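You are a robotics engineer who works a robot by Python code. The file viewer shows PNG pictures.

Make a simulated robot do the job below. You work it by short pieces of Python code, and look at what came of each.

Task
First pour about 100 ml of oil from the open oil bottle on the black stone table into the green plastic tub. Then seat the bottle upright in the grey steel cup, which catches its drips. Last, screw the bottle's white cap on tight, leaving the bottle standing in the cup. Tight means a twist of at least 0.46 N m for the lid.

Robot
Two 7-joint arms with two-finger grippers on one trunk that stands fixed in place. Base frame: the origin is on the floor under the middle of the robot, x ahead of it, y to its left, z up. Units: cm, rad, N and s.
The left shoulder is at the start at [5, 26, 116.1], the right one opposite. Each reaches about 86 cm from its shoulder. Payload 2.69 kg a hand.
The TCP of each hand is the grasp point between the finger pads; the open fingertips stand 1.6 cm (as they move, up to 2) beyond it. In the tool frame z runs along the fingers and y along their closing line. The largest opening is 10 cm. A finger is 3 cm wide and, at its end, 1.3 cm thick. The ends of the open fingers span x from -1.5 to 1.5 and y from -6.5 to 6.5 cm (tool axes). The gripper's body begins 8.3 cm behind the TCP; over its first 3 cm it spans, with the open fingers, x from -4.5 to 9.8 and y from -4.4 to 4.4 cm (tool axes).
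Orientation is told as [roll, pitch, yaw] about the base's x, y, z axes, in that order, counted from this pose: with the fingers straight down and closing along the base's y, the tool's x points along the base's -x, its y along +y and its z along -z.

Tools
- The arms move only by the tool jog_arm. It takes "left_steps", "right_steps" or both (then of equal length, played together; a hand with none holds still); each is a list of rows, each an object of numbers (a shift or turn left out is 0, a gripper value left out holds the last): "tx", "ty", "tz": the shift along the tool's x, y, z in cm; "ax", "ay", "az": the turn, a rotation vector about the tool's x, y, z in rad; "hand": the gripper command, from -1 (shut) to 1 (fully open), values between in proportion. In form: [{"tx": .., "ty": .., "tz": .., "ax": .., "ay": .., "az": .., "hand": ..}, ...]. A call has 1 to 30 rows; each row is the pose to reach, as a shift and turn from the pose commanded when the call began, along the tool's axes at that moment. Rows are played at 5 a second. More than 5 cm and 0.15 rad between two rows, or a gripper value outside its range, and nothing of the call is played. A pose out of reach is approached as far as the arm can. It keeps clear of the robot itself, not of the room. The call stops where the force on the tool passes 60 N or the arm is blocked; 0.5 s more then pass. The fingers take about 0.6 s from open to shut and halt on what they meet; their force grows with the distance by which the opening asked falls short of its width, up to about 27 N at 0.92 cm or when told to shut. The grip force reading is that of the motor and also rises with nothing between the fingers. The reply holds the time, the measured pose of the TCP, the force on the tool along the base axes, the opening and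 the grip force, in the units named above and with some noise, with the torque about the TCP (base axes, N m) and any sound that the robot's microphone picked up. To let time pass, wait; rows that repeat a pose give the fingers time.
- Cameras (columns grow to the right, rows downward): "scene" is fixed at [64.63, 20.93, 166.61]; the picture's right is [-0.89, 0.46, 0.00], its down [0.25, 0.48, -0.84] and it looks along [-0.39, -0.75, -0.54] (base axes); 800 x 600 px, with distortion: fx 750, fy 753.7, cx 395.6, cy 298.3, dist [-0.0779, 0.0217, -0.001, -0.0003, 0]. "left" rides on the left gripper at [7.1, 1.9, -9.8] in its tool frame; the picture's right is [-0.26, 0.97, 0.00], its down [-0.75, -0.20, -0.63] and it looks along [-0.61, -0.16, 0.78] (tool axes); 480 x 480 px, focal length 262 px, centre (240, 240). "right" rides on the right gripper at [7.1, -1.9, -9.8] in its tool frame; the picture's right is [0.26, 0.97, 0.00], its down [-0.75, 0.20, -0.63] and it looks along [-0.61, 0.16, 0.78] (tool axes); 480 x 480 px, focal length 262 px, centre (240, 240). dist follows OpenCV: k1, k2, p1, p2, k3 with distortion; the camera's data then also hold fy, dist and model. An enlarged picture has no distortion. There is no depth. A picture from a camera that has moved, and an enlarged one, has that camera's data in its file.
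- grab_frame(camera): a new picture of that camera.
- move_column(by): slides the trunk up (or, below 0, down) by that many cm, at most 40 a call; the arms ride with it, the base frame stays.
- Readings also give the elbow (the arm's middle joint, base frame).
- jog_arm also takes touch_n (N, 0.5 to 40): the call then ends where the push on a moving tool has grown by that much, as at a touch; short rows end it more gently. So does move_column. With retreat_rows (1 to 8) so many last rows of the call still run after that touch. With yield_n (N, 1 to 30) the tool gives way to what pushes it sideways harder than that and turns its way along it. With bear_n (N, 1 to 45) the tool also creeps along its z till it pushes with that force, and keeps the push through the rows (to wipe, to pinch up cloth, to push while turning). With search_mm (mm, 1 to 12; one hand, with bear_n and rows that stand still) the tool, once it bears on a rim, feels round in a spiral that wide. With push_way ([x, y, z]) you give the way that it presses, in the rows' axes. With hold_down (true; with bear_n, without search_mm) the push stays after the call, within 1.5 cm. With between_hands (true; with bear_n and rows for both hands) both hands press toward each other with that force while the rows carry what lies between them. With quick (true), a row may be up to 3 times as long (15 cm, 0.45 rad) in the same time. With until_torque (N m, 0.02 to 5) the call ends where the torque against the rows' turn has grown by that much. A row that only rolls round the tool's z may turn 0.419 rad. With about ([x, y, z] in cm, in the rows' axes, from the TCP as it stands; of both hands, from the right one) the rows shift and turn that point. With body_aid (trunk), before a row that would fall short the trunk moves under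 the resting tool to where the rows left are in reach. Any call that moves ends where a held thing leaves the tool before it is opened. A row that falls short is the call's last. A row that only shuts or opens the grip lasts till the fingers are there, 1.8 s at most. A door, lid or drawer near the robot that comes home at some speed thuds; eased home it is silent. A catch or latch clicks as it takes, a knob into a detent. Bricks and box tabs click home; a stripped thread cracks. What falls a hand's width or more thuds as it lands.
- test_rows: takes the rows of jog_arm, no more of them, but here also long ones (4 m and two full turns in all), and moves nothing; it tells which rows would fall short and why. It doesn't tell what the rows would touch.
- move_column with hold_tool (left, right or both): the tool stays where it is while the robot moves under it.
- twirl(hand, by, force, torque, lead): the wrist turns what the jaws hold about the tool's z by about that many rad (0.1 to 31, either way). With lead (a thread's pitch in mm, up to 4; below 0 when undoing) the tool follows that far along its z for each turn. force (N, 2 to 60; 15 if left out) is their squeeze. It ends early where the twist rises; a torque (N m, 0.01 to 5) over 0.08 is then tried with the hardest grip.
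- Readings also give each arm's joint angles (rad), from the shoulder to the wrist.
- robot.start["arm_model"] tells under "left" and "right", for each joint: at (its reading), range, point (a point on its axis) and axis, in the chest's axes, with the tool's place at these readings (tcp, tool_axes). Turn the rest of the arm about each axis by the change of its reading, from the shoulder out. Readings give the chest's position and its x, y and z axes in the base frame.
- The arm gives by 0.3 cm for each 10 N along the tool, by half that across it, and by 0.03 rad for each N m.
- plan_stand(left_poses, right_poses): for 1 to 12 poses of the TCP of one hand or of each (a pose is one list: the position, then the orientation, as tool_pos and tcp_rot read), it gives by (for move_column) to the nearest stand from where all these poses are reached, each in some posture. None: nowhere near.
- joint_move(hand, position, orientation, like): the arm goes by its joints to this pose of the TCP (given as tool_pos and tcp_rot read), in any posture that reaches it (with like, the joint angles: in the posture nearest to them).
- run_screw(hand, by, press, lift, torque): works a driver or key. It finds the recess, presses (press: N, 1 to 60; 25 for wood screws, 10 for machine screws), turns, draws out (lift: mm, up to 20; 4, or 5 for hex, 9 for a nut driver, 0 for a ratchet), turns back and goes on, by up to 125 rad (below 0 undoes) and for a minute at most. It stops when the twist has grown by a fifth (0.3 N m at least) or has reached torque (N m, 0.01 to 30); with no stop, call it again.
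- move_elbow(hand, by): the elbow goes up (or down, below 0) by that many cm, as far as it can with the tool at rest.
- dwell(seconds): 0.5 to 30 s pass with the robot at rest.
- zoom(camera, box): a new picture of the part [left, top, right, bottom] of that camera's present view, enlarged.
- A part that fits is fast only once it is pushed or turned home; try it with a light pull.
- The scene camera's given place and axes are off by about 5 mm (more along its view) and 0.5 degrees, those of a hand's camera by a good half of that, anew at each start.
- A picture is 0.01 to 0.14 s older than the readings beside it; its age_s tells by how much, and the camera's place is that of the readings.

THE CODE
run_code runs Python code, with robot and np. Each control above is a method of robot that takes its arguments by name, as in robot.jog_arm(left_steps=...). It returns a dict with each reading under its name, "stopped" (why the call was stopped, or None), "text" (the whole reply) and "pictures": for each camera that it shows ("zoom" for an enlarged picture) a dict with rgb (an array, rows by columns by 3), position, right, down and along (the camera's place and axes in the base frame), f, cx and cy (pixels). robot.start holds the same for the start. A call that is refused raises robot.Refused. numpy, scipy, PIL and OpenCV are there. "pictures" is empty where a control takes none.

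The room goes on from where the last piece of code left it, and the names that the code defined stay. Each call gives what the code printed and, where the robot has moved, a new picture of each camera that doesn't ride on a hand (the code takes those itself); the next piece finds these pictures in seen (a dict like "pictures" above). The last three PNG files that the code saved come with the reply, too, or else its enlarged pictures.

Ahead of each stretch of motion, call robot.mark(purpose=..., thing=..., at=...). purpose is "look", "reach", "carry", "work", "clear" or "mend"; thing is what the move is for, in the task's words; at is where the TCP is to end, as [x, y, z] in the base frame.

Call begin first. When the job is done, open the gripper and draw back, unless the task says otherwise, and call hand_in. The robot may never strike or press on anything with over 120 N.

Request:
begin()

```text
The code runs in /workdir/runs/start0.
clock: 0.0
left_tool_pos: [30.26, -5.83, 135.34]
left_tcp_rot: [0.001, 0.0, 0.001]
left_ft_force: [0.5, -0.4, -0.4]
left_torque: [-0.02, 0.0, 0.01]
left_gripper_width: 10.02
left_grasp_force: 0.1
left_joint angles: [2.417, -0.054, -1.323, 1.14, -0.805, 2.011, -1.656]
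left_elbow: [26.38, 22.27, 140.86]
right_tool_pos: [22.84, -29.99, 136.32]
right_tcp_rot: [-0.001, -0.001, 0.001]
right_ft_force: [-0.4, 0.5, -0.9]
right_torque: [0.0, 0.03, 0.01]
right_gripper_width: 10.02
right_grasp_force: 0.1
right_joint angles: [0.258, 2.436, 0.614, 1.754, -0.414, 2.011, -2.487]
right_elbow: [0.07, -46.39, 141.57]
trunk travel left (down, up): [-21.9, 10.4]
chest position: [-0.04, 0.03, 116.02]
chest axes: [[1.0, 0.0002, 0.0], [-0.0002, 1.0, 0.0], [0.0, 0.0, 1.0]]
at 0 s; pictures: scene
```

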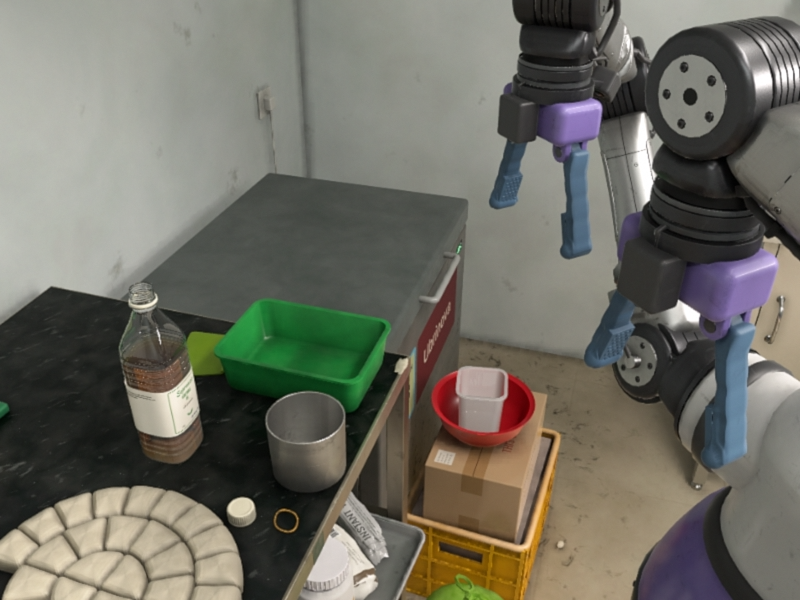

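```python
import json, cv2
from PIL import Image
print({k:v for k,v in robot.start.items() if k not in('pictures','text')})
for k,p in robot.start['pictures'].items(): print(k,{a:b for a,b in p.items() if a!='rgb'})
L0=robot.grab_frame(camera='left'); R0=robot.grab_frame(camera='right')
print(L0['text'])
for n,r in(('left',L0),('right',R0)):
    p=r['pictures'][n]; print({a:b for a,b in p.items() if a!='rgb'})
    Image.fromarray(p['rgb']).resize((960,960),Image.LANCZOS).save(n+'0.png')
```

```text
{'stopped': None, 'clock': 0.0, 'left_tool_pos': [30.26, -5.83, 135.34], 'left_tcp_rot': [0.001, 0.0, 0.001], 'left_ft_force': [0.5, -0.4, -0.4], 'left_torque': [-0.02, 0.0, 0.01], 'left_gripper_width': 10.02, 'left_grasp_force': 0.1, 'left_joint angles': [2.417, -0.054, -1.323, 1.14, -0.805, 2.011, -1.656], 'left_elbow': [26.38, 22.27, 140.86], 'right_tool_pos': [22.84, -29.99, 136.32], 'right_tcp_rot': [-0.001, -0.001, 0.001], 'right_ft_force': [-0.4, 0.5, -0.9], 'right_torque': [0.0, 0.03, 0.01], 'right_gripper_width': 10.02, 'right_grasp_force': 0.1, 'right_joint angles': [0.258, 2.436, 0.614, 1.754, -0.414, 2.011, -2.487], 'right_elbow': [0.07, -46.39, 141.57], 'trunk travel left (down, up)': [-21.9, 10.4], 'chest position': [-0.04, 0.03, 116.02], 'chest axes': [[1.0, 0.0002, 0.0], [-0.0002, 1.0, 0.0], [0.0, 0.0, 1.0]], 'arm_model': {'left': {'at': [2.4178, -0.05323, -1.32226, 1.1397, -0.8039, 2.00992, -1.65649], 'range': [[-1.15192, 2.96706], [-0.40143, 2.56563], [-2.56563, 2.56563], [0.03491, 2.51327], [-2.86234, 2.86234], [-2.00713, 2.00713], [-3.00197, 3.00197]], 'point': [[5.0, 19.14, 0.0], [5.0, 26.0, 0.0], [11.55, 25.47, 7.41], [26.39, 22.31, 24.94], [28.57, 13.79, 30.55], [30.26, -5.83, 39.81], [30.26, -5.84, 34.31]], 'axis': [[0.0, -1.0, 0.0], [-0.7493, 0.0, 0.6623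], [-0.6613, 0.0533, -0.7482], [0.7176, -0.2456, -0.6517], [-0.0778, 0.9016, -0.4255], [0.9963, 0.086, -0.0001], [0.0, 0.0004, 1.0]], 'slides': [False, False, False, False, False, False, False], 'tcp': [30.26, -5.84, 19.31], 'tool_axes': [[-1.0, -0.0004, 0.0], [-0.0004, 1.0, -0.0004], [0.0, -0.0004, -1.0]]}, 'right': {'at': [0.25883, 2.437, 0.61523, 1.75388, -0.41417, 2.00992, -2.48779], 'range': [[-1.15192, 2.96706], [-0.40143, 2.56563], [-2.56563, 2.56563], [0.03491, 2.51327], [-2.86234, 2.86234], [-2.00713, 2.00713], [-3.00197, 3.00197]], 'point': [[5.0, -19.14, 0.0], [5.0, -26.0, 0.0], [3.07, -32.41, 7.29], [-0.05, -46.49, 25.45], [7.17, -41.97, 31.47], [22.79, -30.0, 40.76], [22.8, -29.99, 35.26]], 'axis': [[0.0, -1.0, 0.0], [-0.9667, 0.0, -0.2559], [-0.195, -0.6477, 0.7366], [-0.6933, 0.6222, 0.3636], [0.7177, 0.5503, 0.4267], [-0.6083, 0.7937, -0.0004], [0.0015, 0.0007, -1.0]], 'slides': [False, False, False, False, False, False, False], 'tcp': [22.82, -29.98, 20.26], 'tool_axes': [[-1.0, -0.0001, -0.0015], [-0.0001, 1.0, 0.0007], [0.0015, 0.0007, -1.0]]}}}
scene {'position': array([ 64.63,  20.93, 166.61]), 'right': array([-0.8887,  0.4585,  0.    ]), 'down': array([ 0.2476,  0.48  , -0.8416]), 'along': array([-0.3858, -0.7479, -0.5401]), 'f': 750.0, 'cx': 395.6, 'cy': 298.3, 'fy': 753.7, 'dist': array([-0.0779,  0.0217, -0.001 , -0.0003,  0.    ]), 'model': 'radial', 'age_s': 0.095}
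right {'position': array([ 15.77, -31.97, 146.03]), 'right': array([-2.583e-01,  9.661e-01, -1.000e-04]), 'down': array([0.7499, 0.2005, 0.6304]), 'along': array([ 0.609 ,  0.1627, -0.7763]), 'f': 261.6, 'cx': 240.0, 'cy': 240.0, 'age_s': 0.115}
left {'position': array([ 23.16,  -3.93, 145.31]), 'right': array([ 2.567e-01,  9.665e-01, -3.000e-04]), 'down': array([ 0.7516, -0.1994,  0.6287]), 'along': array([ 0.6077, -0.1616, -0.7776]), 'f': 261.6, 'cx': 240.0, 'cy': 240.0, 'age_s': 0.094}
taken
{'position': array([ 23.16,  -3.93, 145.31]), 'right': array([ 2.567e-01,  9.665e-01, -3.000e-04]), 'down': array([ 0.7516, -0.1994,  0.6287]), 'along': array([ 0.6077, -0.1616, -0.7776]), 'f': 261.6, 'cx': 240.0, 'cy': 240.0, 'age_s': 0.094}
{'position': array([ 15.77, -31.97, 146.03]), 'right': array([-2.583e-01,  9.661e-01, -1.000e-04]), 'down': array([0.7499, 0.2005, 0.6304]), 'along': array([ 0.609 ,  0.1627, -0.7763]), 'f': 261.6, 'cx': 240.0, 'cy': 240.0, 'age_s': 0.115}
at 0 s; pictures: left0.png, right0.png
```

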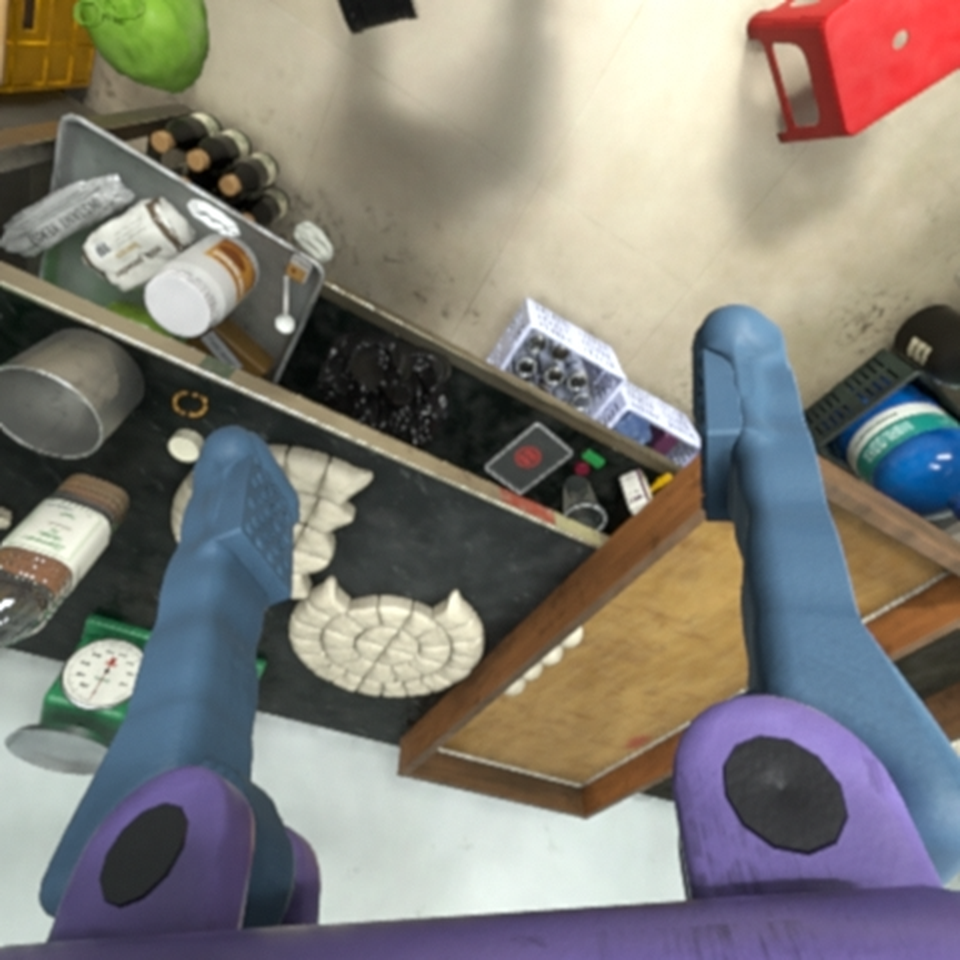

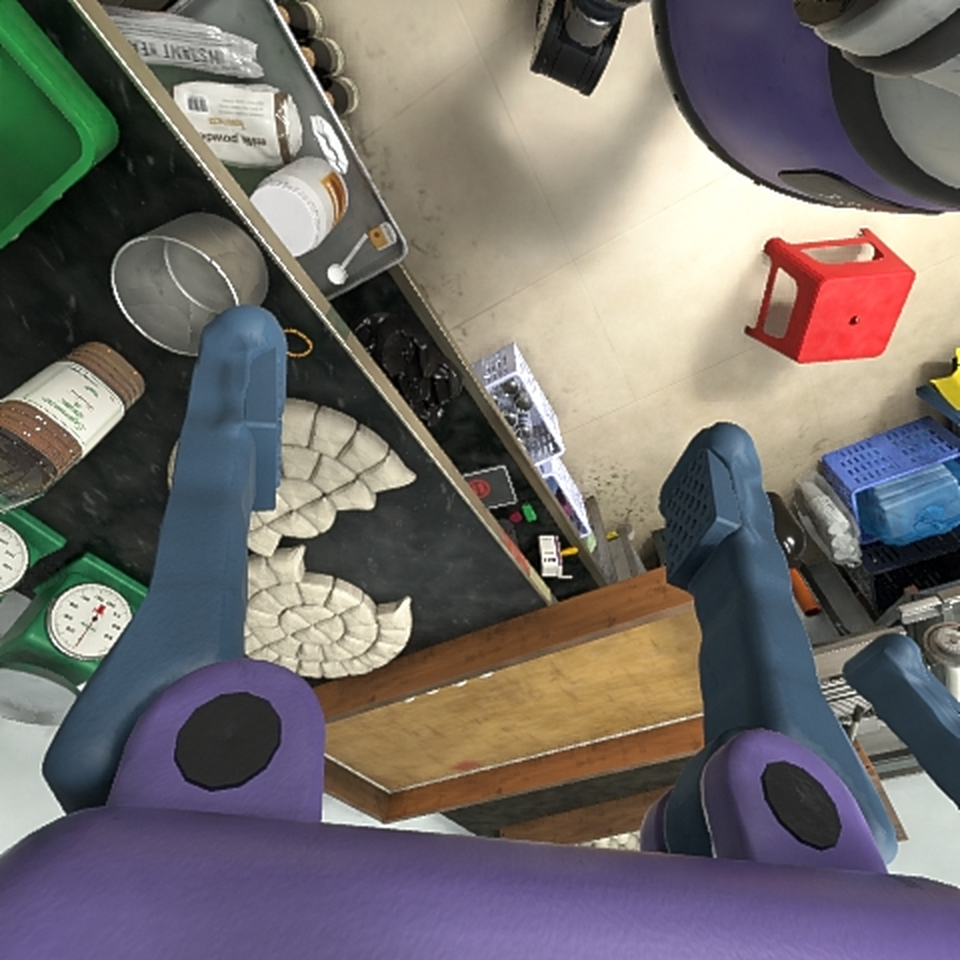

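```python
def zoom(cam,box,name=None):
    r=robot.zoom(camera=cam,box=box); p=r['pictures']['zoom']
    if name: Image.fromarray(p['rgb']).save(name+'.png')
    return p
def info(p): return {a:b for a,b in p.items() if a!='rgb'}, p['rgb'].shape
Z1=zoom('scene',[60,270,260,470],'z1'); print(info(Z1))
Z2=zoom('scene',[200,370,380,550],'z2'); print(info(Z2))
Z3=zoom('scene',[180,260,420,440],'z3'); print(info(Z3))
```

```text
({'position': array([ 64.63,  20.93, 166.61]), 'right': array([-0.8887,  0.4585,  0.    ]), 'down': array([ 0.2476,  0.48  , -0.8416]), 'along': array([-0.3858, -0.7479, -0.5401]), 'f': 2224.0, 'cx': 1108.6, 'cy': 84.3, 'age_s': 0.095}, (602, 800, 3))
({'position': array([ 64.63,  20.93, 166.61]), 'right': array([-0.8887,  0.4585,  0.    ]), 'down': array([ 0.2476,  0.48  , -0.8416]), 'along': array([-0.3858, -0.7479, -0.5401]), 'f': 2467.8, 'cx': 752.0, 'cy': -235.1, 'age_s': 0.095}, (602, 800, 3))
({'position': array([ 64.63,  20.93, 166.61]), 'right': array([-0.8887,  0.4585,  0.    ]), 'down': array([ 0.2476,  0.48  , -0.8416]), 'along': array([-0.3858, -0.7479, -0.5401]), 'f': 2478.1, 'cx': 718.9, 'cy': 128.7, 'age_s': 0.095}, (602, 800, 3))
at 0 s; pictures: z1.png, z2.png, z3.png
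```

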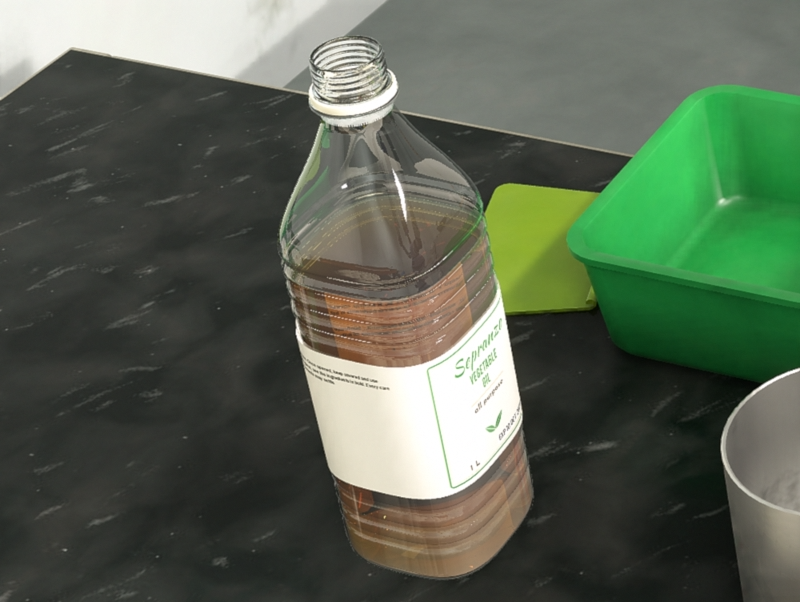

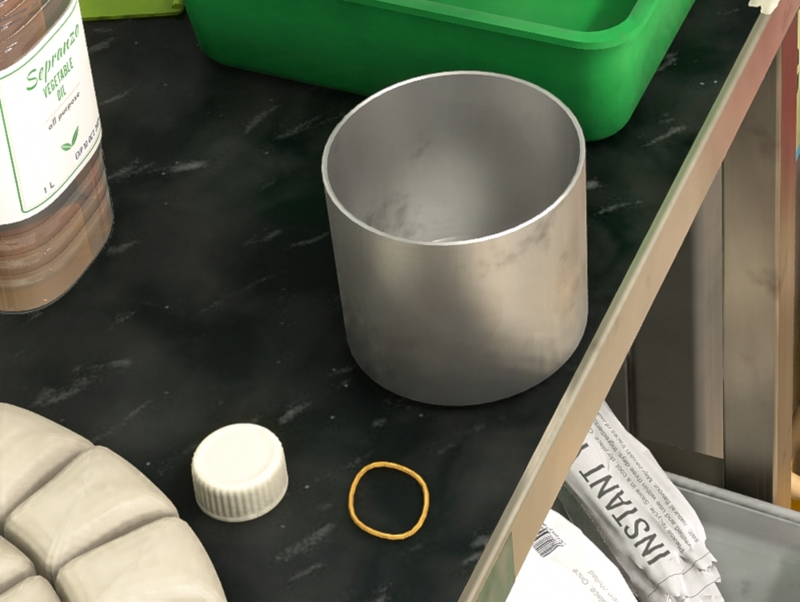

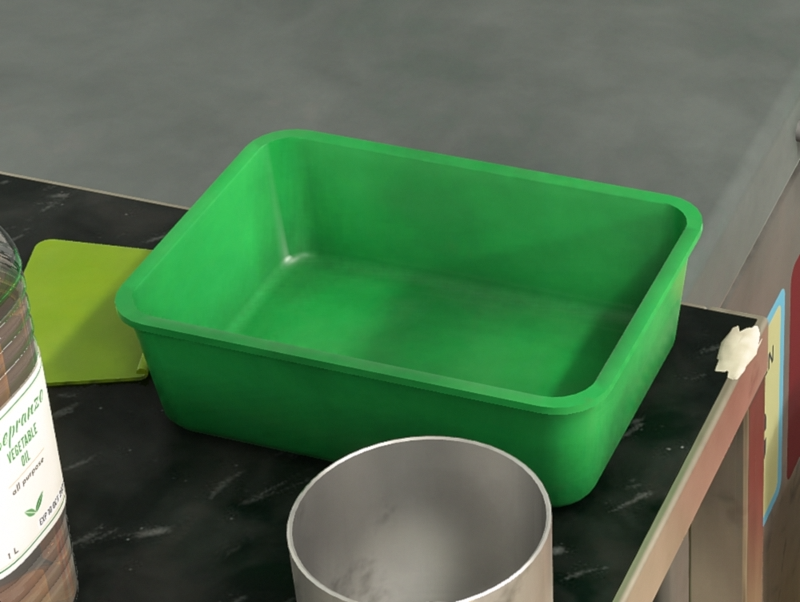

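```python
ZL=zoom('left',[0,150,130,280],'z1'); print(info(ZL))
ZR=zoom('right',[30,80,170,220],'z2'); print(info(ZR))
ZR2=zoom('right',[0,150,120,270],'z3'); print(info(ZR2))
```

```text
({'position': array([ 23.16,  -3.93, 145.31]), 'right': array([ 2.567e-01,  9.665e-01, -3.000e-04]), 'down': array([ 0.7516, -0.1994,  0.6287]), 'along': array([ 0.6077, -0.1616, -0.7776]), 'f': 966.0, 'cx': 886.2, 'cy': 332.3, 'age_s': 0.094}, (480, 480, 3))
({'position': array([ 15.77, -31.97, 146.03]), 'right': array([-2.583e-01,  9.661e-01, -1.000e-04]), 'down': array([0.7499, 0.2005, 0.6304]), 'along': array([ 0.609 ,  0.1627, -0.7763]), 'f': 897.0, 'cx': 720.0, 'cy': 548.6, 'age_s': 0.115}, (480, 480, 3))
({'position': array([ 15.77, -31.97, 146.03]), 'right': array([-2.583e-01,  9.661e-01, -1.000e-04]), 'down': array([0.7499, 0.2005, 0.6304]), 'along': array([ 0.609 ,  0.1627, -0.7763]), 'f': 1046.5, 'cx': 960.0, 'cy': 360.0, 'age_s': 0.115}, (480, 480, 3))
at 0 s; pictures: z1.png, z2.png, z3.png
```

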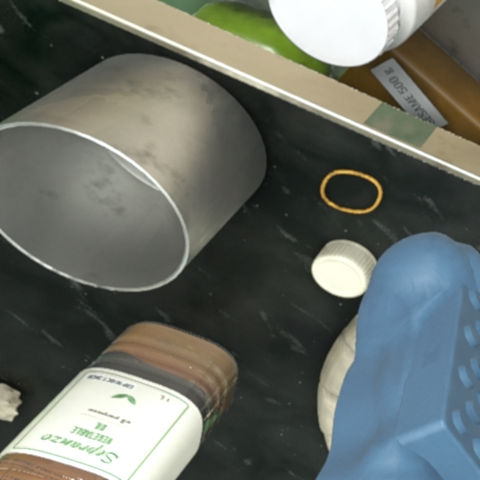

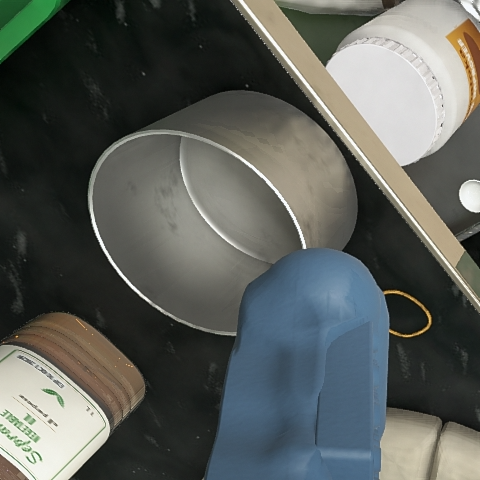

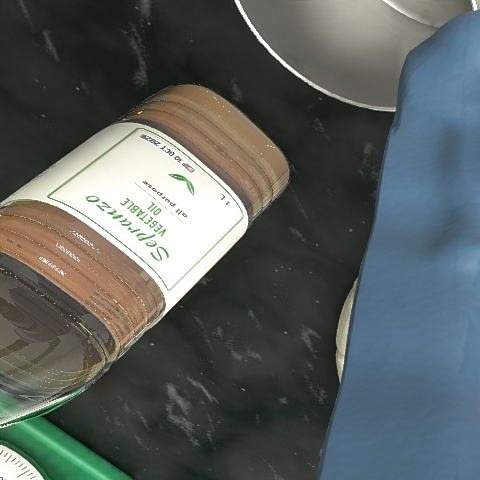

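```python
from scipy.spatial.transform import Rotation as Rot
from scipy.optimize import least_squares
np.set_printoptions(precision=3,suppress=True,linewidth=160)
def ray(p,u,v):
    if 'dist' in p and p['dist'] is not None:
        K=np.array([[p['f'],0,p['cx']],[0,p.get('fy',p['f']),p['cy']],[0,0,1.]])
        x,y=cv2.undistortPoints(np.array([[[u,v]]],float),K,np.array(p['dist'],float))[0,0]
    else: x,y=(u-p['cx'])/p['f'],(v-p['cy'])/p['f']
    d=np.array(p['along'])+x*np.array(p['right'])+y*np.array(p['down'])
    return np.array(p['position'],float),d/np.linalg.norm(d)
def proj(p,P):
    P=np.atleast_2d(P)-np.array(p['position'])
    z=P@p['along']; x=P@p['right']/z; y=P@p['down']/z
    if 'dist' in p and p['dist'] is not None:
        k1,k2,p1,p2,k3=p['dist']; r2=x*x+y*y; s=1+k1*r2+k2*r2*r2+k3*r2**3
        x,y=x*s+2*p1*x*y+p2*(r2+2*x*x),y*s+p1*(r2+2*y*y)+2*p2*x*y
    return np.c_[p['cx']+p['f']*x,p['cy']+p.get('fy',p['f'])*y]
def tri(*obs):
    A=np.zeros((3,3));b=np.zeros(3);rs=[]
    for p,u,v in obs:
        o,d=ray(p,u,v);M=np.eye(3)-np.outer(d,d);A+=M;b+=M@o;rs.append((o,M))
    X=np.linalg.solve(A,b)
    return X,[round(float(np.linalg.norm(M@(X-o))),2) for o,M in rs]
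def onz(p,u,v,z):
    o,d=ray(p,u,v);return o+d*(z-o[2])/d[2]
S0=robot.start['pictures']['scene'];PL0=L0['pictures']['left'];PR0=R0['pictures']['right']
print('band',tri((Z2,388.5,500),(ZL,351.5,191.5),(ZR,405,313.5)))
print('band',tri((Z2,388.5,500),(ZL,351.5,191.5)),tri((ZL,351.5,191.5),(ZR,405,313.5)))
print('cap top',tri((Z2,237,456),(ZL,339,274)))
print('leaf',tri((Z1,494,425),(ZL,124,399),(ZR2,184,182)))
print('1L',tri((Z1,475,465),(ZL,165,398),(ZR2,225,200)))
print('cup rim',tri((Z2,453.5,157),(ZL,88,207),(ZR,197,232)))
```

```text
band (array([ 46.443, -46.282,  88.602]), [0.7, 0.99, 0.33])
band (array([ 46.506, -47.241,  87.644]), [0.78, 0.78]) (array([ 45.148, -45.324,  91.321]), [0.13, 0.13])
cap top (array([ 51.525, -50.861,  89.222]), [0.78, 0.78])
leaf (array([ 53.604, -65.167,  96.097]), [1.07, 1.06, 0.17])
1L (array([ 54.993, -63.858,  95.048]), [0.98, 0.95, 0.21])
cup rim (array([ 39.789, -54.981,  97.321]), [0.78, 0.8, 0.11])
at 0 s; pictures: none, as the robot has not moved
```

```python
def mosaic(cam,boxes): return [zoom(cam,b) for b in boxes]
def topdown(pics,z,x0=15,x1=95,y0=-105,y1=-5,s=10):
    xs=np.arange(x1,x0,-1/s); ys=np.arange(y1,y0,-1/s)
    X,Y=np.meshgrid(xs,ys,indexing='ij'); P=np.c_[X.ravel(),Y.ravel(),np.full(X.size,z)]
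    out=np.zeros(X.shape+(3,),np.uint8)
    for p in pics:
        uv=proj(p,P).astype(np.float32); h,w=p['rgb'].shape[:2]
        ok=((P-p['position'])@p['along']>0)&(uv[:,0]>=1)&(uv[:,0]<w-1)&(uv[:,1]>=1)&(uv[:,1]<h-1)
        im=cv2.remap(p['rgb'],uv[:,0].reshape(X.shape)-.5,uv[:,1].reshape(X.shape)-.5,cv2.INTER_LINEAR)
        ok=ok.reshape(X.shape); out[ok]=im[ok]
    return out
MS=mosaic('scene',[[x,y,x+200,y+150] for x in(0,130,260) for y in(250,350,450)])
ML=mosaic('left',[[x,y,x+120,y+120] for x in(0,100,200) for y in(30,130,230,300)])
MR=mosaic('right',[[x,y,x+120,y+120] for x in(0,100,200) for y in(0,100,200,280)])
for n,M in(('z1',MS),('z2',ML),('z3',MR)):
    im=topdown(M,88.0).copy()
    for x in range(20,95,10): cv2.line(im,(0,(95-x)*10),(15,(95-x)*10),(255,0,0),1); cv2.putText(im,str(x),(16,(95-x)*10),0,.5,(255,0,0))
    for y in range(-100,-5,10): cv2.line(im,((-5-y)*10,0),((-5-y)*10,15),(255,0,0),1); cv2.putText(im,str(y),((-5-y)*10,28),0,.5,(255,0,0))
    Image.fromarray(im).save(n+'.png')
```

```text
at 0 s; pictures: z1.png, z2.png, z3.png
```

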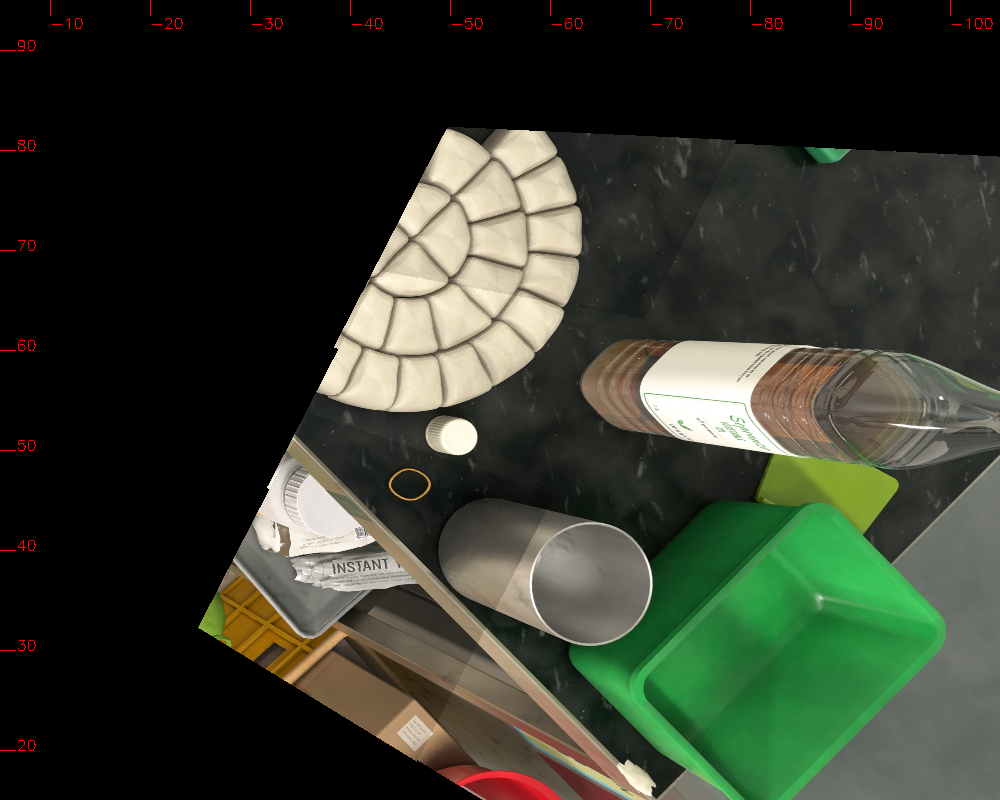

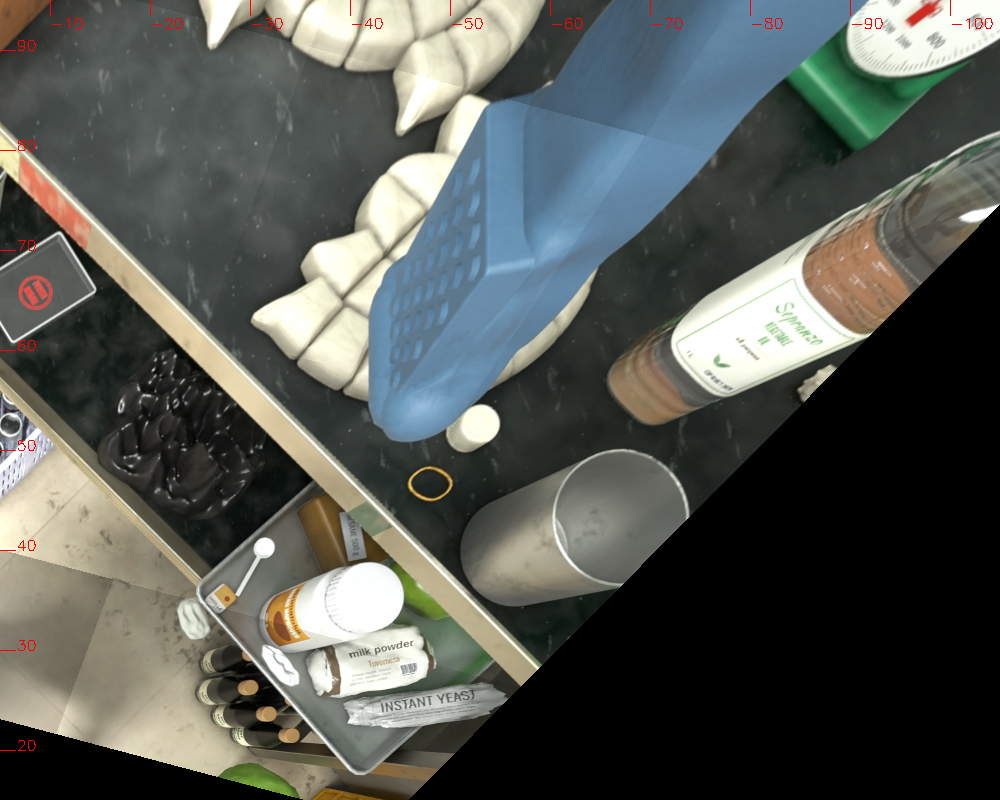

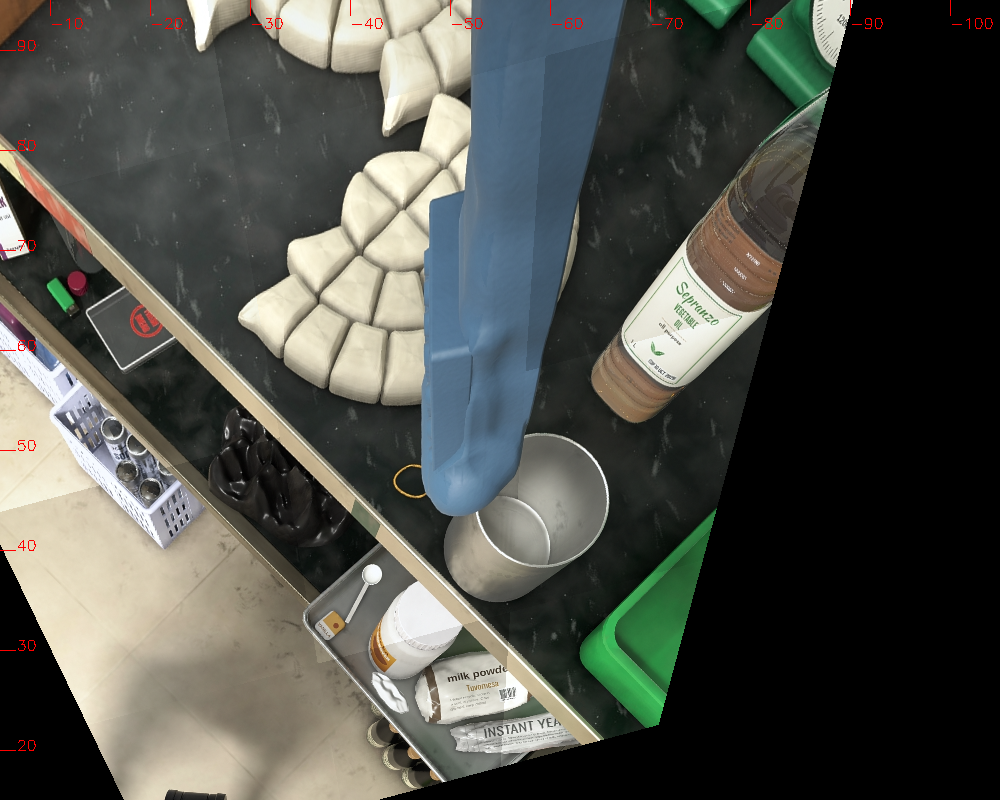

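```python
print(L0.keys())
F=[]
for i in range(6):
    r=robot.dwell(seconds=1.0); F.append(r['right_ft_force']+r['right_torque'])
print(r['text']); print(np.array(F))
R_DOWN=np.diag([-1.,1,-1])
def rpy2R(rpy): return Rot.from_euler('xyz',rpy).as_matrix()@R_DOWN
def R2rpy(R): return Rot.from_matrix(R@R_DOWN.T).as_euler('xyz')
def sideR(head,pitch):
    h,p=np.radians([head,pitch]); z=np.array([np.cos(h)*np.cos(p),np.sin(h)*np.cos(p),-np.sin(p)])
    x=np.array([np.cos(h)*np.sin(p),np.sin(h)*np.sin(p),np.cos(p)]); return np.c_[x,np.cross(z,x),z]
for y in(-54,-50,-46,-42,-38):
    for hd in(-70,-85):
        try: r=robot.plan_stand(left_poses=[[40,y,103]+list(R2rpy(sideR(hd,5)))]); print(y,hd,r['text'])
        except robot.Refused as e: print(y,hd,'refused',e)
```

```text
dict_keys(['stopped', 'text', 'taken', 'pictures'])
clock: 6.0
left_tool_pos: [30.26, -5.84, 135.34]
left_tcp_rot: [0.001, 0.0, 0.001]
left_ft_force: [0.8, -0.1, 0.8]
left_mean force: [-0.07, -0.2, -0.03]
left_torque: [0.0, 0.0, -0.02]
left_gripper_width: 10.02
left_grasp_force: 0.0
left_joint angles: [2.417, -0.054, -1.323, 1.14, -0.805, 2.011, -1.656]
left_elbow: [26.38, 22.27, 140.86]
right_tool_pos: [22.83, -29.99, 136.32]
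right_tcp_rot: [-0.001, -0.001, 0.001]
right_ft_force: [-0.8, -0.2, -0.3]
right_mean force: [-0.01, -0.24, 0.12]
right_torque: [0.03, 0.01, -0.03]
right_gripper_width: 10.02
right_grasp_force: 0.1
right_joint angles: [0.258, 2.436, 0.614, 1.754, -0.414, 2.011, -2.487]
right_elbow: [0.07, -46.39, 141.57]
trunk travel left (down, up): [-21.9, 10.4]
chest position: [-0.04, 0.03, 116.02]
chest axes: [[1.0, 0.0, 0.0], [0.0, 1.0, 0.0], [0.0, 0.0, 1.0]]
[[ 0.3   0.    1.   -0.04 -0.01 -0.05]
 [-0.6   0.3  -0.4   0.01  0.    0.01]
 [-1.   -0.1   0.    0.    0.    0.  ]
 [-0.2  -0.9  -0.5  -0.02 -0.03 -0.01]
 [ 0.5   0.7  -0.5   0.   -0.01 -0.02]
 [-0.8  -0.2  -0.3   0.03  0.01 -0.03]]
-54 -70 by: None
-54 -85 by: None
-50 -70 by: None
-50 -85 by: None
-46 -70 by: None
-46 -85 by: None
-42 -70 by: None
-42 -85 by: None
-38 -70 by: -10.0
-38 -85 by: -10.0
at 6 s; pictures: scene
```

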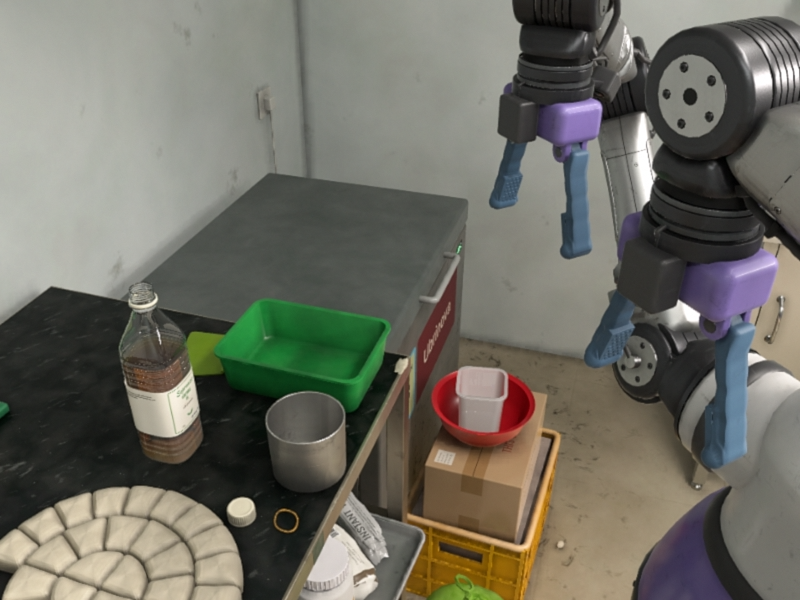

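```python
for s in(1,1,1,3,3,3):
    r=robot.dwell(seconds=s); print(s,r['right_mean force'],r['left_mean force'])
last=r
def tdmatch(MA,MB,z=88.,s=15,maxd=4,box=(25,95,-100,-5)):
    x0,x1,y0,y1=box
    ims=[cv2.cvtColor(topdown(M,z,x0,x1,y0,y1,s),cv2.COLOR_RGB2GRAY) for M in(MA,MB)]
    cl=cv2.createCLAHE(4,(12,12)); sf=cv2.SIFT_create(contrastThreshold=0.01)
    k,d=zip(*[sf.detectAndCompute(cl.apply(cv2.GaussianBlur(i,(0,0),1.2)),(i>0).astype(np.uint8)) for i in ims])
    pa=np.array([q.pt for q in k[0]]);pb=np.array([q.pt for q in k[1]]);out=[]
    for i in range(len(pa)):
        j=np.where(np.linalg.norm(pb-pa[i],axis=1)<maxd*s)[0]
        if len(j)<3: continue
        e=np.linalg.norm(d[1][j]-d[0][i],axis=1);o=np.argsort(e)
        da=abs((k[0][i].angle-k[1][j[o[0]]].angle+180)%360-180)
        if e[o[0]]<0.65*e[o[1]] and da<15:
            f=lambda p:[x1-p[1]/s,y1-p[0]/s,z]
            out.append(f(pa[i])+f(pb[j[o[0]]]))
    return np.unique(np.round(np.array(out),3),axis=0)
mSR=tdmatch(MS,MR);mSL=tdmatch(MS,ML);mLR=tdmatch(ML,MR)
for m in(mSR,mSL,mLR): print(len(m)); print(np.c_[m[:,:2],m[:,3:5]-m[:,:2]][::max(1,len(m)//25)])
```

```text
1 [-0.05, -0.02, 0.06] [0.24, -0.13, 0.24]
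1 [0.05, 0.3, 0.08] [-0.24, -0.11, 0.17]
1 [0.03, 0.23, 0.2] [0.18, 0.27, 0.04]
3 [-0.06, -0.05, -0.08] [0.01, -0.08, 0.14]
3 [0.04, 0.11, -0.09] [-0.06, -0.08, -0.02]
3 [0.03, 0.09, 0.01] [0.05, -0.08, -0.22]
179
[[ 26.285 -61.849  -0.482  -1.336]
 [ 26.82  -60.376  -0.471  -1.286]
 [ 31.103 -57.561  -0.307  -1.149]
 [ 42.158 -69.073  -0.053  -1.544]
 [ 43.418 -69.432   0.038  -1.514]
 [ 44.491 -68.24    0.06   -1.475]
 [ 45.858 -41.928   0.185  -0.531]
 [ 48.137 -71.749   0.151  -1.603]
 [ 49.235 -69.062   0.202  -1.478]
 [ 49.697 -67.031   0.222  -1.393]
 [ 50.295 -70.738   0.233  -1.526]
 [ 52.16  -61.151   0.307  -1.157]
 [ 56.026 -59.096   0.441  -1.015]
 [ 62.391 -42.822   3.324   1.558]
 [ 69.122 -66.852   0.767  -1.253]
 [ 70.312 -65.131   0.751  -1.224]
 [ 71.599 -70.071   0.843  -1.368]
 [ 72.445 -70.062   0.863  -1.361]
 [ 73.365 -68.364   0.888  -1.295]
 [ 74.476 -66.753   0.951  -1.265]
 [ 75.727 -63.607   0.935  -1.089]
 [ 76.539 -68.457   0.975  -1.268]
 [ 77.202 -73.795   0.993  -1.481]
 [ 77.831 -72.402   0.997  -1.421]
 [ 78.381 -70.633   1.033  -1.335]
 [ 79.577 -73.334   1.05   -1.428]]
85
[[ 30.732 -54.078   1.332  -0.179]
 [ 39.807 -47.875  -0.336  -2.215]
 [ 42.252 -48.143  -0.253  -2.178]
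 [ 43.783 -47.322  -0.186  -2.144]
 [ 44.298 -42.322  -0.112  -1.942]
 [ 44.93  -41.703  -0.128  -1.941]
 [ 45.996 -50.116  -0.095  -2.338]
 [ 46.463 -49.309  -0.084  -2.17 ]
 [ 46.584 -47.51   -0.018  -2.045]
 [ 47.427 -46.692  -0.037  -2.103]
 [ 47.934 -42.023  -0.008  -1.904]
 [ 48.291 -48.32    0.058  -2.234]
 [ 48.954 -46.802  -0.022  -2.085]
 [ 49.42  -41.32    0.032  -1.861]
 [ 49.812 -42.276  -0.009  -1.868]
 [ 50.063 -41.283   0.038  -1.854]
 [ 51.795 -64.72    0.122  -2.827]
 [ 53.338 -60.476   0.062  -2.624]
 [ 55.122 -58.442   0.268  -2.55 ]
 [ 56.699 -62.664   0.295  -2.702]
 [ 58.185 -58.694   0.342  -2.503]
 [ 59.206 -57.139  -1.4     0.92 ]
 [ 66.083 -65.264   0.673  -2.767]
 [ 66.675 -65.104   0.599  -2.769]
 [ 67.439 -73.129   0.68   -3.071]
 [ 70.607 -70.39    0.78   -2.917]
 [ 71.322 -68.751   0.794  -2.782]
 [ 72.445 -70.062   0.852  -2.881]
 [ 77.581 -81.528   1.011  -3.367]]
319
[[ 31.004 -60.339   0.369   1.577]
 [ 44.802 -43.644   0.291   1.414]
 [ 49.749 -47.019   0.261   1.359]
 [ 50.916 -73.131   0.192   1.595]
 [ 53.4   -63.1     0.238   1.494]
 [ 55.625 -33.533   0.187   1.341]
 [ 58.81  -32.131   0.043   1.246]
 [ 61.917 -65.033   0.079   1.371]
 [ 65.27  -69.197   0.094   1.469]
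 [ 67.29  -17.313   1.903   2.155]
 [ 70.615 -21.262  -0.046   1.083]
 [ 71.406 -54.296  -0.939   2.85 ]
 [ 73.732 -44.978   0.317   3.005]
 [ 76.157  -8.149  -0.474  -0.402]
 [ 77.764 -23.543  -0.171   1.106]
 [ 79.198 -20.524  -0.163   0.942]
 [ 80.883 -20.274  -0.137   0.964]
 [ 81.875  -7.399  -0.372   0.7  ]
 [ 82.639 -19.515  -0.076   1.042]
 [ 84.148 -38.36   -0.259   1.234]
 [ 85.975 -23.24   -0.179   1.065]
 [ 87.229 -15.076  -0.261   0.973]
 [ 88.223 -18.238  -0.221   1.058]
 [ 89.153  -9.296  -0.31    1.127]
 [ 89.9   -17.775  -0.307   1.023]
 [ 91.542 -90.745   0.518   3.657]
 [ 93.246 -15.394  -0.361   0.956]]
at 18 s; pictures: scene
```

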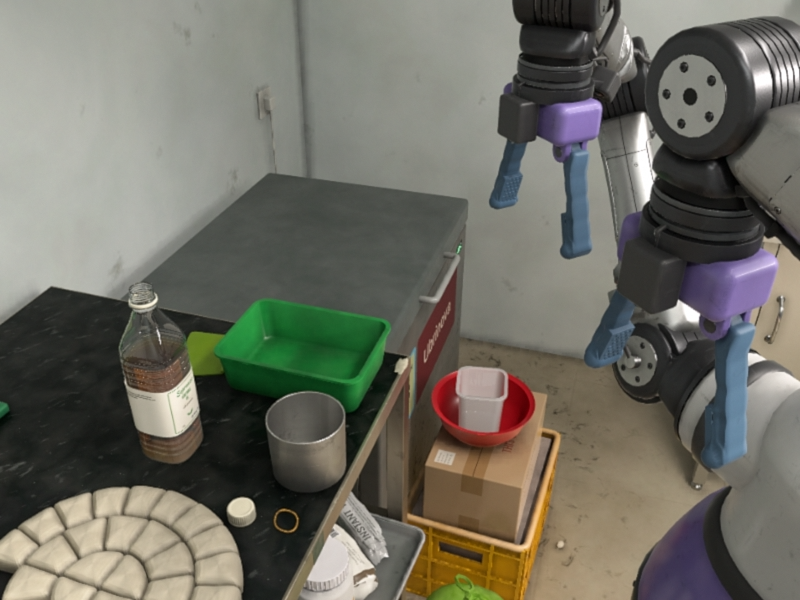

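```python
CAL={'scene':np.zeros(6),'left':np.zeros(6),'right':np.zeros(6)}
def fix(p,cam,c=None):
    c=CAL[cam] if c is None else c
    A=np.c_[p['right'],p['down'],p['along']]; u,_,vt=np.linalg.svd(A); A=u@vt
    B=A@Rot.from_rotvec(c[3:]).as_matrix(); q=dict(p)
    q['position']=np.array(p['position'])+A@c[:3]; q['right'],q['down'],q['along']=B.T
    return q
def toN(p,P):
    D=P-p['position']; return np.c_[D@p['right'],D@p['down'],D@p['along']]/(D@p['along'])[:,None]
def N2z(p,n,z):
    d=n@np.array([p['right'],p['down'],p['along']]); return p['position']+d*((z-p['position'][2])/d[:,2])[:,None]
def inl(m,t=0.07):
    H,k=cv2.findHomography(m[:,:2],m[:,3:5],cv2.RANSAC,t); return m[k.ravel()>0]
PAIRS=[]
for m,(pa,ca),(pb,cb) in((mSR,(MS[0],'scene'),(PR0,'right')),(mSL,(MS[0],'scene'),(PL0,'left')),(mLR,(PL0,'left'),(PR0,'right'))):
    m=inl(m);print(len(m));PAIRS.append((pa,ca,toN(pa,m[:,:3]),pb,cb,toN(pb,m[:,3:])))
cams=['scene','left','right']
sig=np.r_[[.3,.3,.5],[np.radians(.35)]*3,[.2]*3,[np.radians(.2)]*3,[.2]*3,[np.radians(.2)]*3]
def BA():
    global ZT
    def res(x):
        c={n:x[6*i:6*i+6] for i,n in enumerate(cams)};o=[x[:18]/sig]
        for pa,ca,na,pb,cb,nb in PAIRS:
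            o.append((N2z(fix(pa,ca,c[ca]),na,x[18])-N2z(fix(pb,cb,c[cb]),nb,x[18]))[:,:2].ravel()/0.08)
        return np.concatenate(o)
    s=least_squares(res,np.r_[np.zeros(18),88.],x_scale=np.r_[sig,1])
    sd=np.sqrt(np.diag(np.linalg.inv(s.jac.T@s.jac)))
    for i,n in enumerate(cams):
        CAL[n]=s.x[6*i:6*i+6];print(n,CAL[n][:3],np.degrees(CAL[n][3:]),'+-',sd[6*i:6*i+3],np.degrees(sd[6*i+3:6*i+6]))
    ZT=s.x[18];print('ZT',ZT,sd[18],'rms',s.fun[18:].std()*.08,'prior',(s.fun[:18]**2).sum())
BA()
fs=lambda p:fix(p,'scene');fl=lambda p:fix(p,'left');fr=lambda p:fix(p,'right')
print('band',tri((fs(Z2),388.5,500),(fl(ZL),351.5,191.5),(fr(ZR),405,313.5)))
print('cap top',tri((fs(Z2),237,456),(fl(ZL),339,274)))
print('leaf',tri((fs(Z1),494,425),(fl(ZL),124,399),(fr(ZR2),184,182)))
print('1L',tri((fs(Z1),475,465),(fl(ZL),165,398),(fr(ZR2),225,200)))
print('cup rim',tri((fs(Z2),453.5,157),(fl(ZL),88,207),(fr(ZR),197,232)))
B1=zoom('scene',[90,275,223,375],'z1');B2=zoom('scene',[100,370,233,470],'z2');C1=zoom('scene',[190,455,323,555],'z3')
```

```text
155
61
182
scene [ 0.399 -0.65   0.037] [ 0.613  0.138 -0.118] +- [0.196 0.194 0.365] [0.076 0.114 0.072]
left [ 0.214 -0.135  0.458] [ 0.027 -0.072  0.047] +- [0.15  0.137 0.137] [0.061 0.097 0.099]
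right [-0.095  0.107 -0.172] [0.002 0.213 0.134] +- [0.16  0.154 0.148] [0.069 0.099 0.099]
ZT 90.10819956173873 0.36169745820586774 rms 0.02267516156647669 prior 19.687099088556682
band (array([ 45.618, -45.54 ,  90.42 ]), [0.14, 0.09, 0.18])
cap top (array([ 50.579, -49.477,  91.544]), [0.05, 0.05])
leaf (array([ 52.704, -64.146,  97.548]), [0.07, 0.1, 0.03])
1L (array([ 54.059, -62.858,  96.523]), [0.01, 0.03, 0.02])
cup rim (array([ 39.148, -54.04 ,  98.936]), [0.14, 0.22, 0.09])
at 18 s; pictures: z1.png, z2.png, z3.png
```

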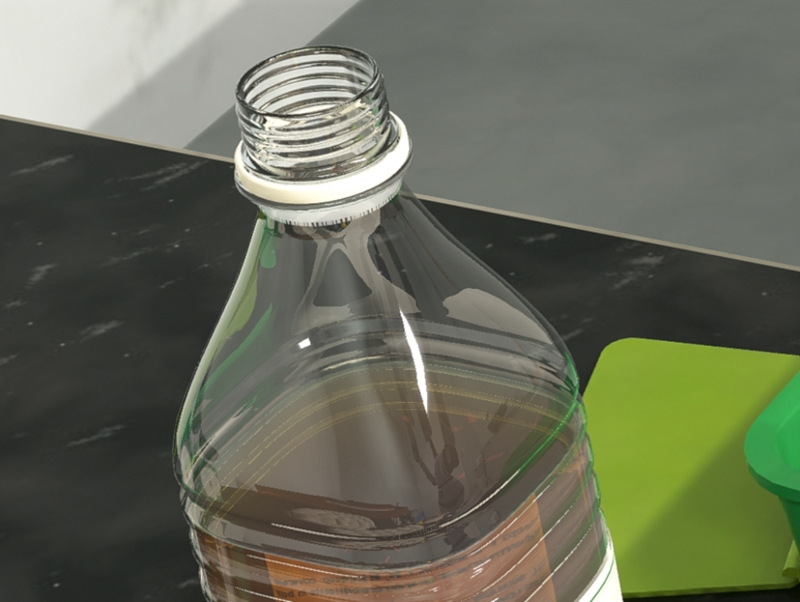

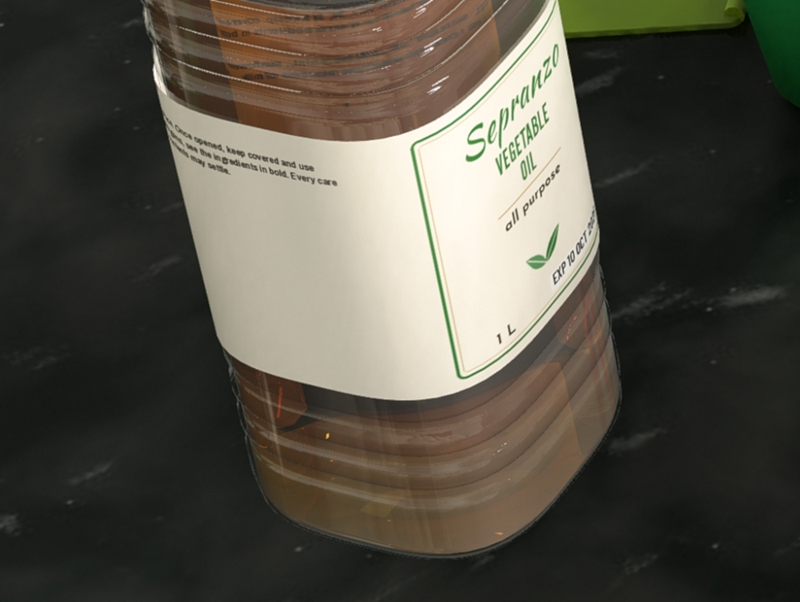

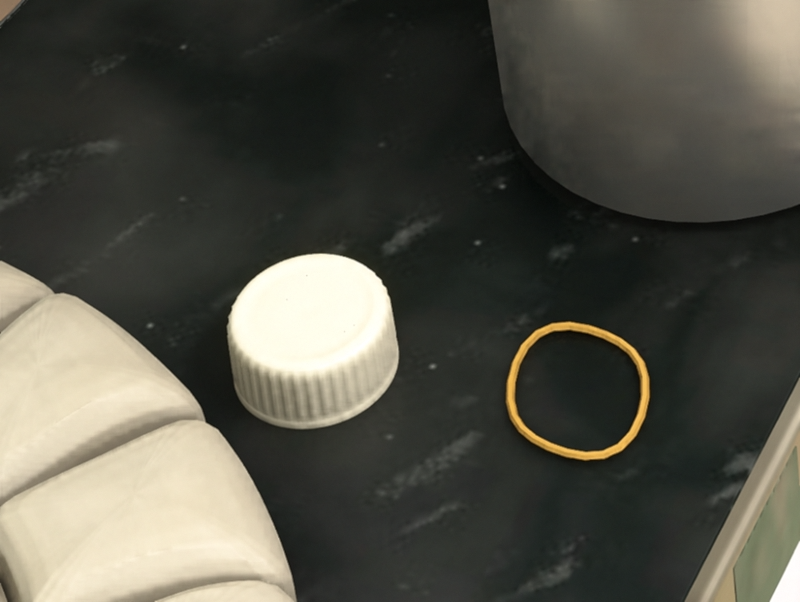

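```python
def se_r(P,cx,cy,yaw,a,n):
    d=np.atleast_2d(P)[:,:2]-[cx,cy];c,s=np.cos(yaw),np.sin(yaw);u=d@[c,s];v=d@[-s,c]
    return (abs(u)**n+abs(v)**n)**(1/n)-a
def se_pts(cx,cy,yaw,a,n,z,N=120):
    t=np.linspace(0,2*np.pi,N);r=a/(abs(np.cos(t))**n+abs(np.sin(t))**n)**(1/n)
    return np.c_[cx+r*np.cos(t+yaw),cy+r*np.sin(t+yaw),np.full(N,z)]
OB=[(B2,'scene',0,[(222,348),(260,372),(300,386),(350,396),(400,400),(440,398),(480,386),(520,358),(560,318),(590,280)]),
(B2,'scene',1,[(160,85),(190,110),(240,127),(300,137),(350,139),(400,135),(440,120),(480,92),(520,53),(553,5)]),
(ZR2,'right',0,[(125,122),(150,124),(180,143),(210,165),(235,190),(248,215)]),
(ZR2,'right',1,[(10,203),(40,199),(70,208),(110,235),(145,265),(163,295)]),
(ZL,'left',0,[(88,369),(110,369),(140,377),(170,388),(195,405),(203,420)])]
def resb(x):
    return np.concatenate([se_r(np.array([onz(fix(p,c),u,v,x[5+k]) for u,v in pts]),*x[:5]) for p,c,k,pts in OB])
s=least_squares(resb,[55.3,-66.6,-0.8,3.7,4,95,104]);BX=s.x;print(BX,np.degrees(BX[2]),s.fun.std())
def overlay(p,curves,name,scale=1,col=(255,0,0)):
    im=cv2.resize(p['rgb'],None,fx=scale,fy=scale,interpolation=cv2.INTER_CUBIC).copy()
    for c in curves:
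        uv=proj(p,c)*scale-.5; cv2.polylines(im,[np.round(uv*16).astype(np.int32)],False,col,1,cv2.LINE_AA,4)
    Image.fromarray(im).save(name+'.png')
def onaxis(p,u,v,xy):
    o,d=ray(p,u,v);t=(np.array(xy)-o[:2])@d[:2]/(d[:2]@d[:2]);P=o+t*d;return P
print('mouth',onaxis(fs(B1),308.5,83,BX[:2]))
def circfit(obs,x0,zfix=None):
    def f(x):
        z=x[3] if zfix is None else zfix
        return np.concatenate([[np.linalg.norm(onz(p,u,v,z)[:2]-x[:2])-x[2] for u,v in pts] for p,pts in obs])
    s=least_squares(f,x0);return s.x,s.fun.std()
print('cup rim',circfit([(fs(Z2),[(321,165),(340,118),(400,81),(470,70),(540,87),(578,120),(586,155),(560,202),(500,235),(430,245),(370,232),(335,203)]),(fr(ZR),[(88,195),(100,155),(130,134),(165,130),(220,143),(270,182),(300,230),(235,336),(170,317),(115,265)])],[39,-54,5.5,99]))
print('cup base',circfit([(fs(Z2),[(352,357),(380,388),(420,402),(460,406),(510,397),(550,375),(580,340)]),(fr(ZR),[(235,90),(280,99),(320,127),(348,168),(357,205),(350,235)])],[39,-54,5.5,90]))
print('cap base',circfit([(fs(C1),[(234,388),(248,411),(275,425),(305,429),(340,422),(375,402),(394,377),(399,355)])],[50.5,-49.5,1.7],ZT))
zm=onaxis(fs(B1),308.5,83,BX[:2])[2]
cur=[se_pts(*BX[:5],z) for z in(ZT+.4,BX[5],BX[6],105,107.5)]+[se_pts(*BX[:3],1.5,2,zm)]
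overlay(fs(B1),cur,'z1');overlay(fs(B2),cur,'z2');overlay(fr(ZR2),cur,'z3',2)
```

```text
[ 55.46  -66.856  -0.785   4.162   2.798  95.729 103.557] -44.98100361926662 0.0691478150248483
mouth [ 55.552 -66.865 117.297]
cup rim (array([ 39.174, -53.676,   5.399,  99.578]), np.float64(0.05711347996453164))
cup base (array([ 39.21 , -53.76 ,   5.197,  90.369]), np.float64(0.023304839078104284))
cap base (array([ 50.619, -49.325,   1.851]), np.float64(0.004993092491095628))
at 18 s; pictures: z1.png, z2.png, z3.png
```

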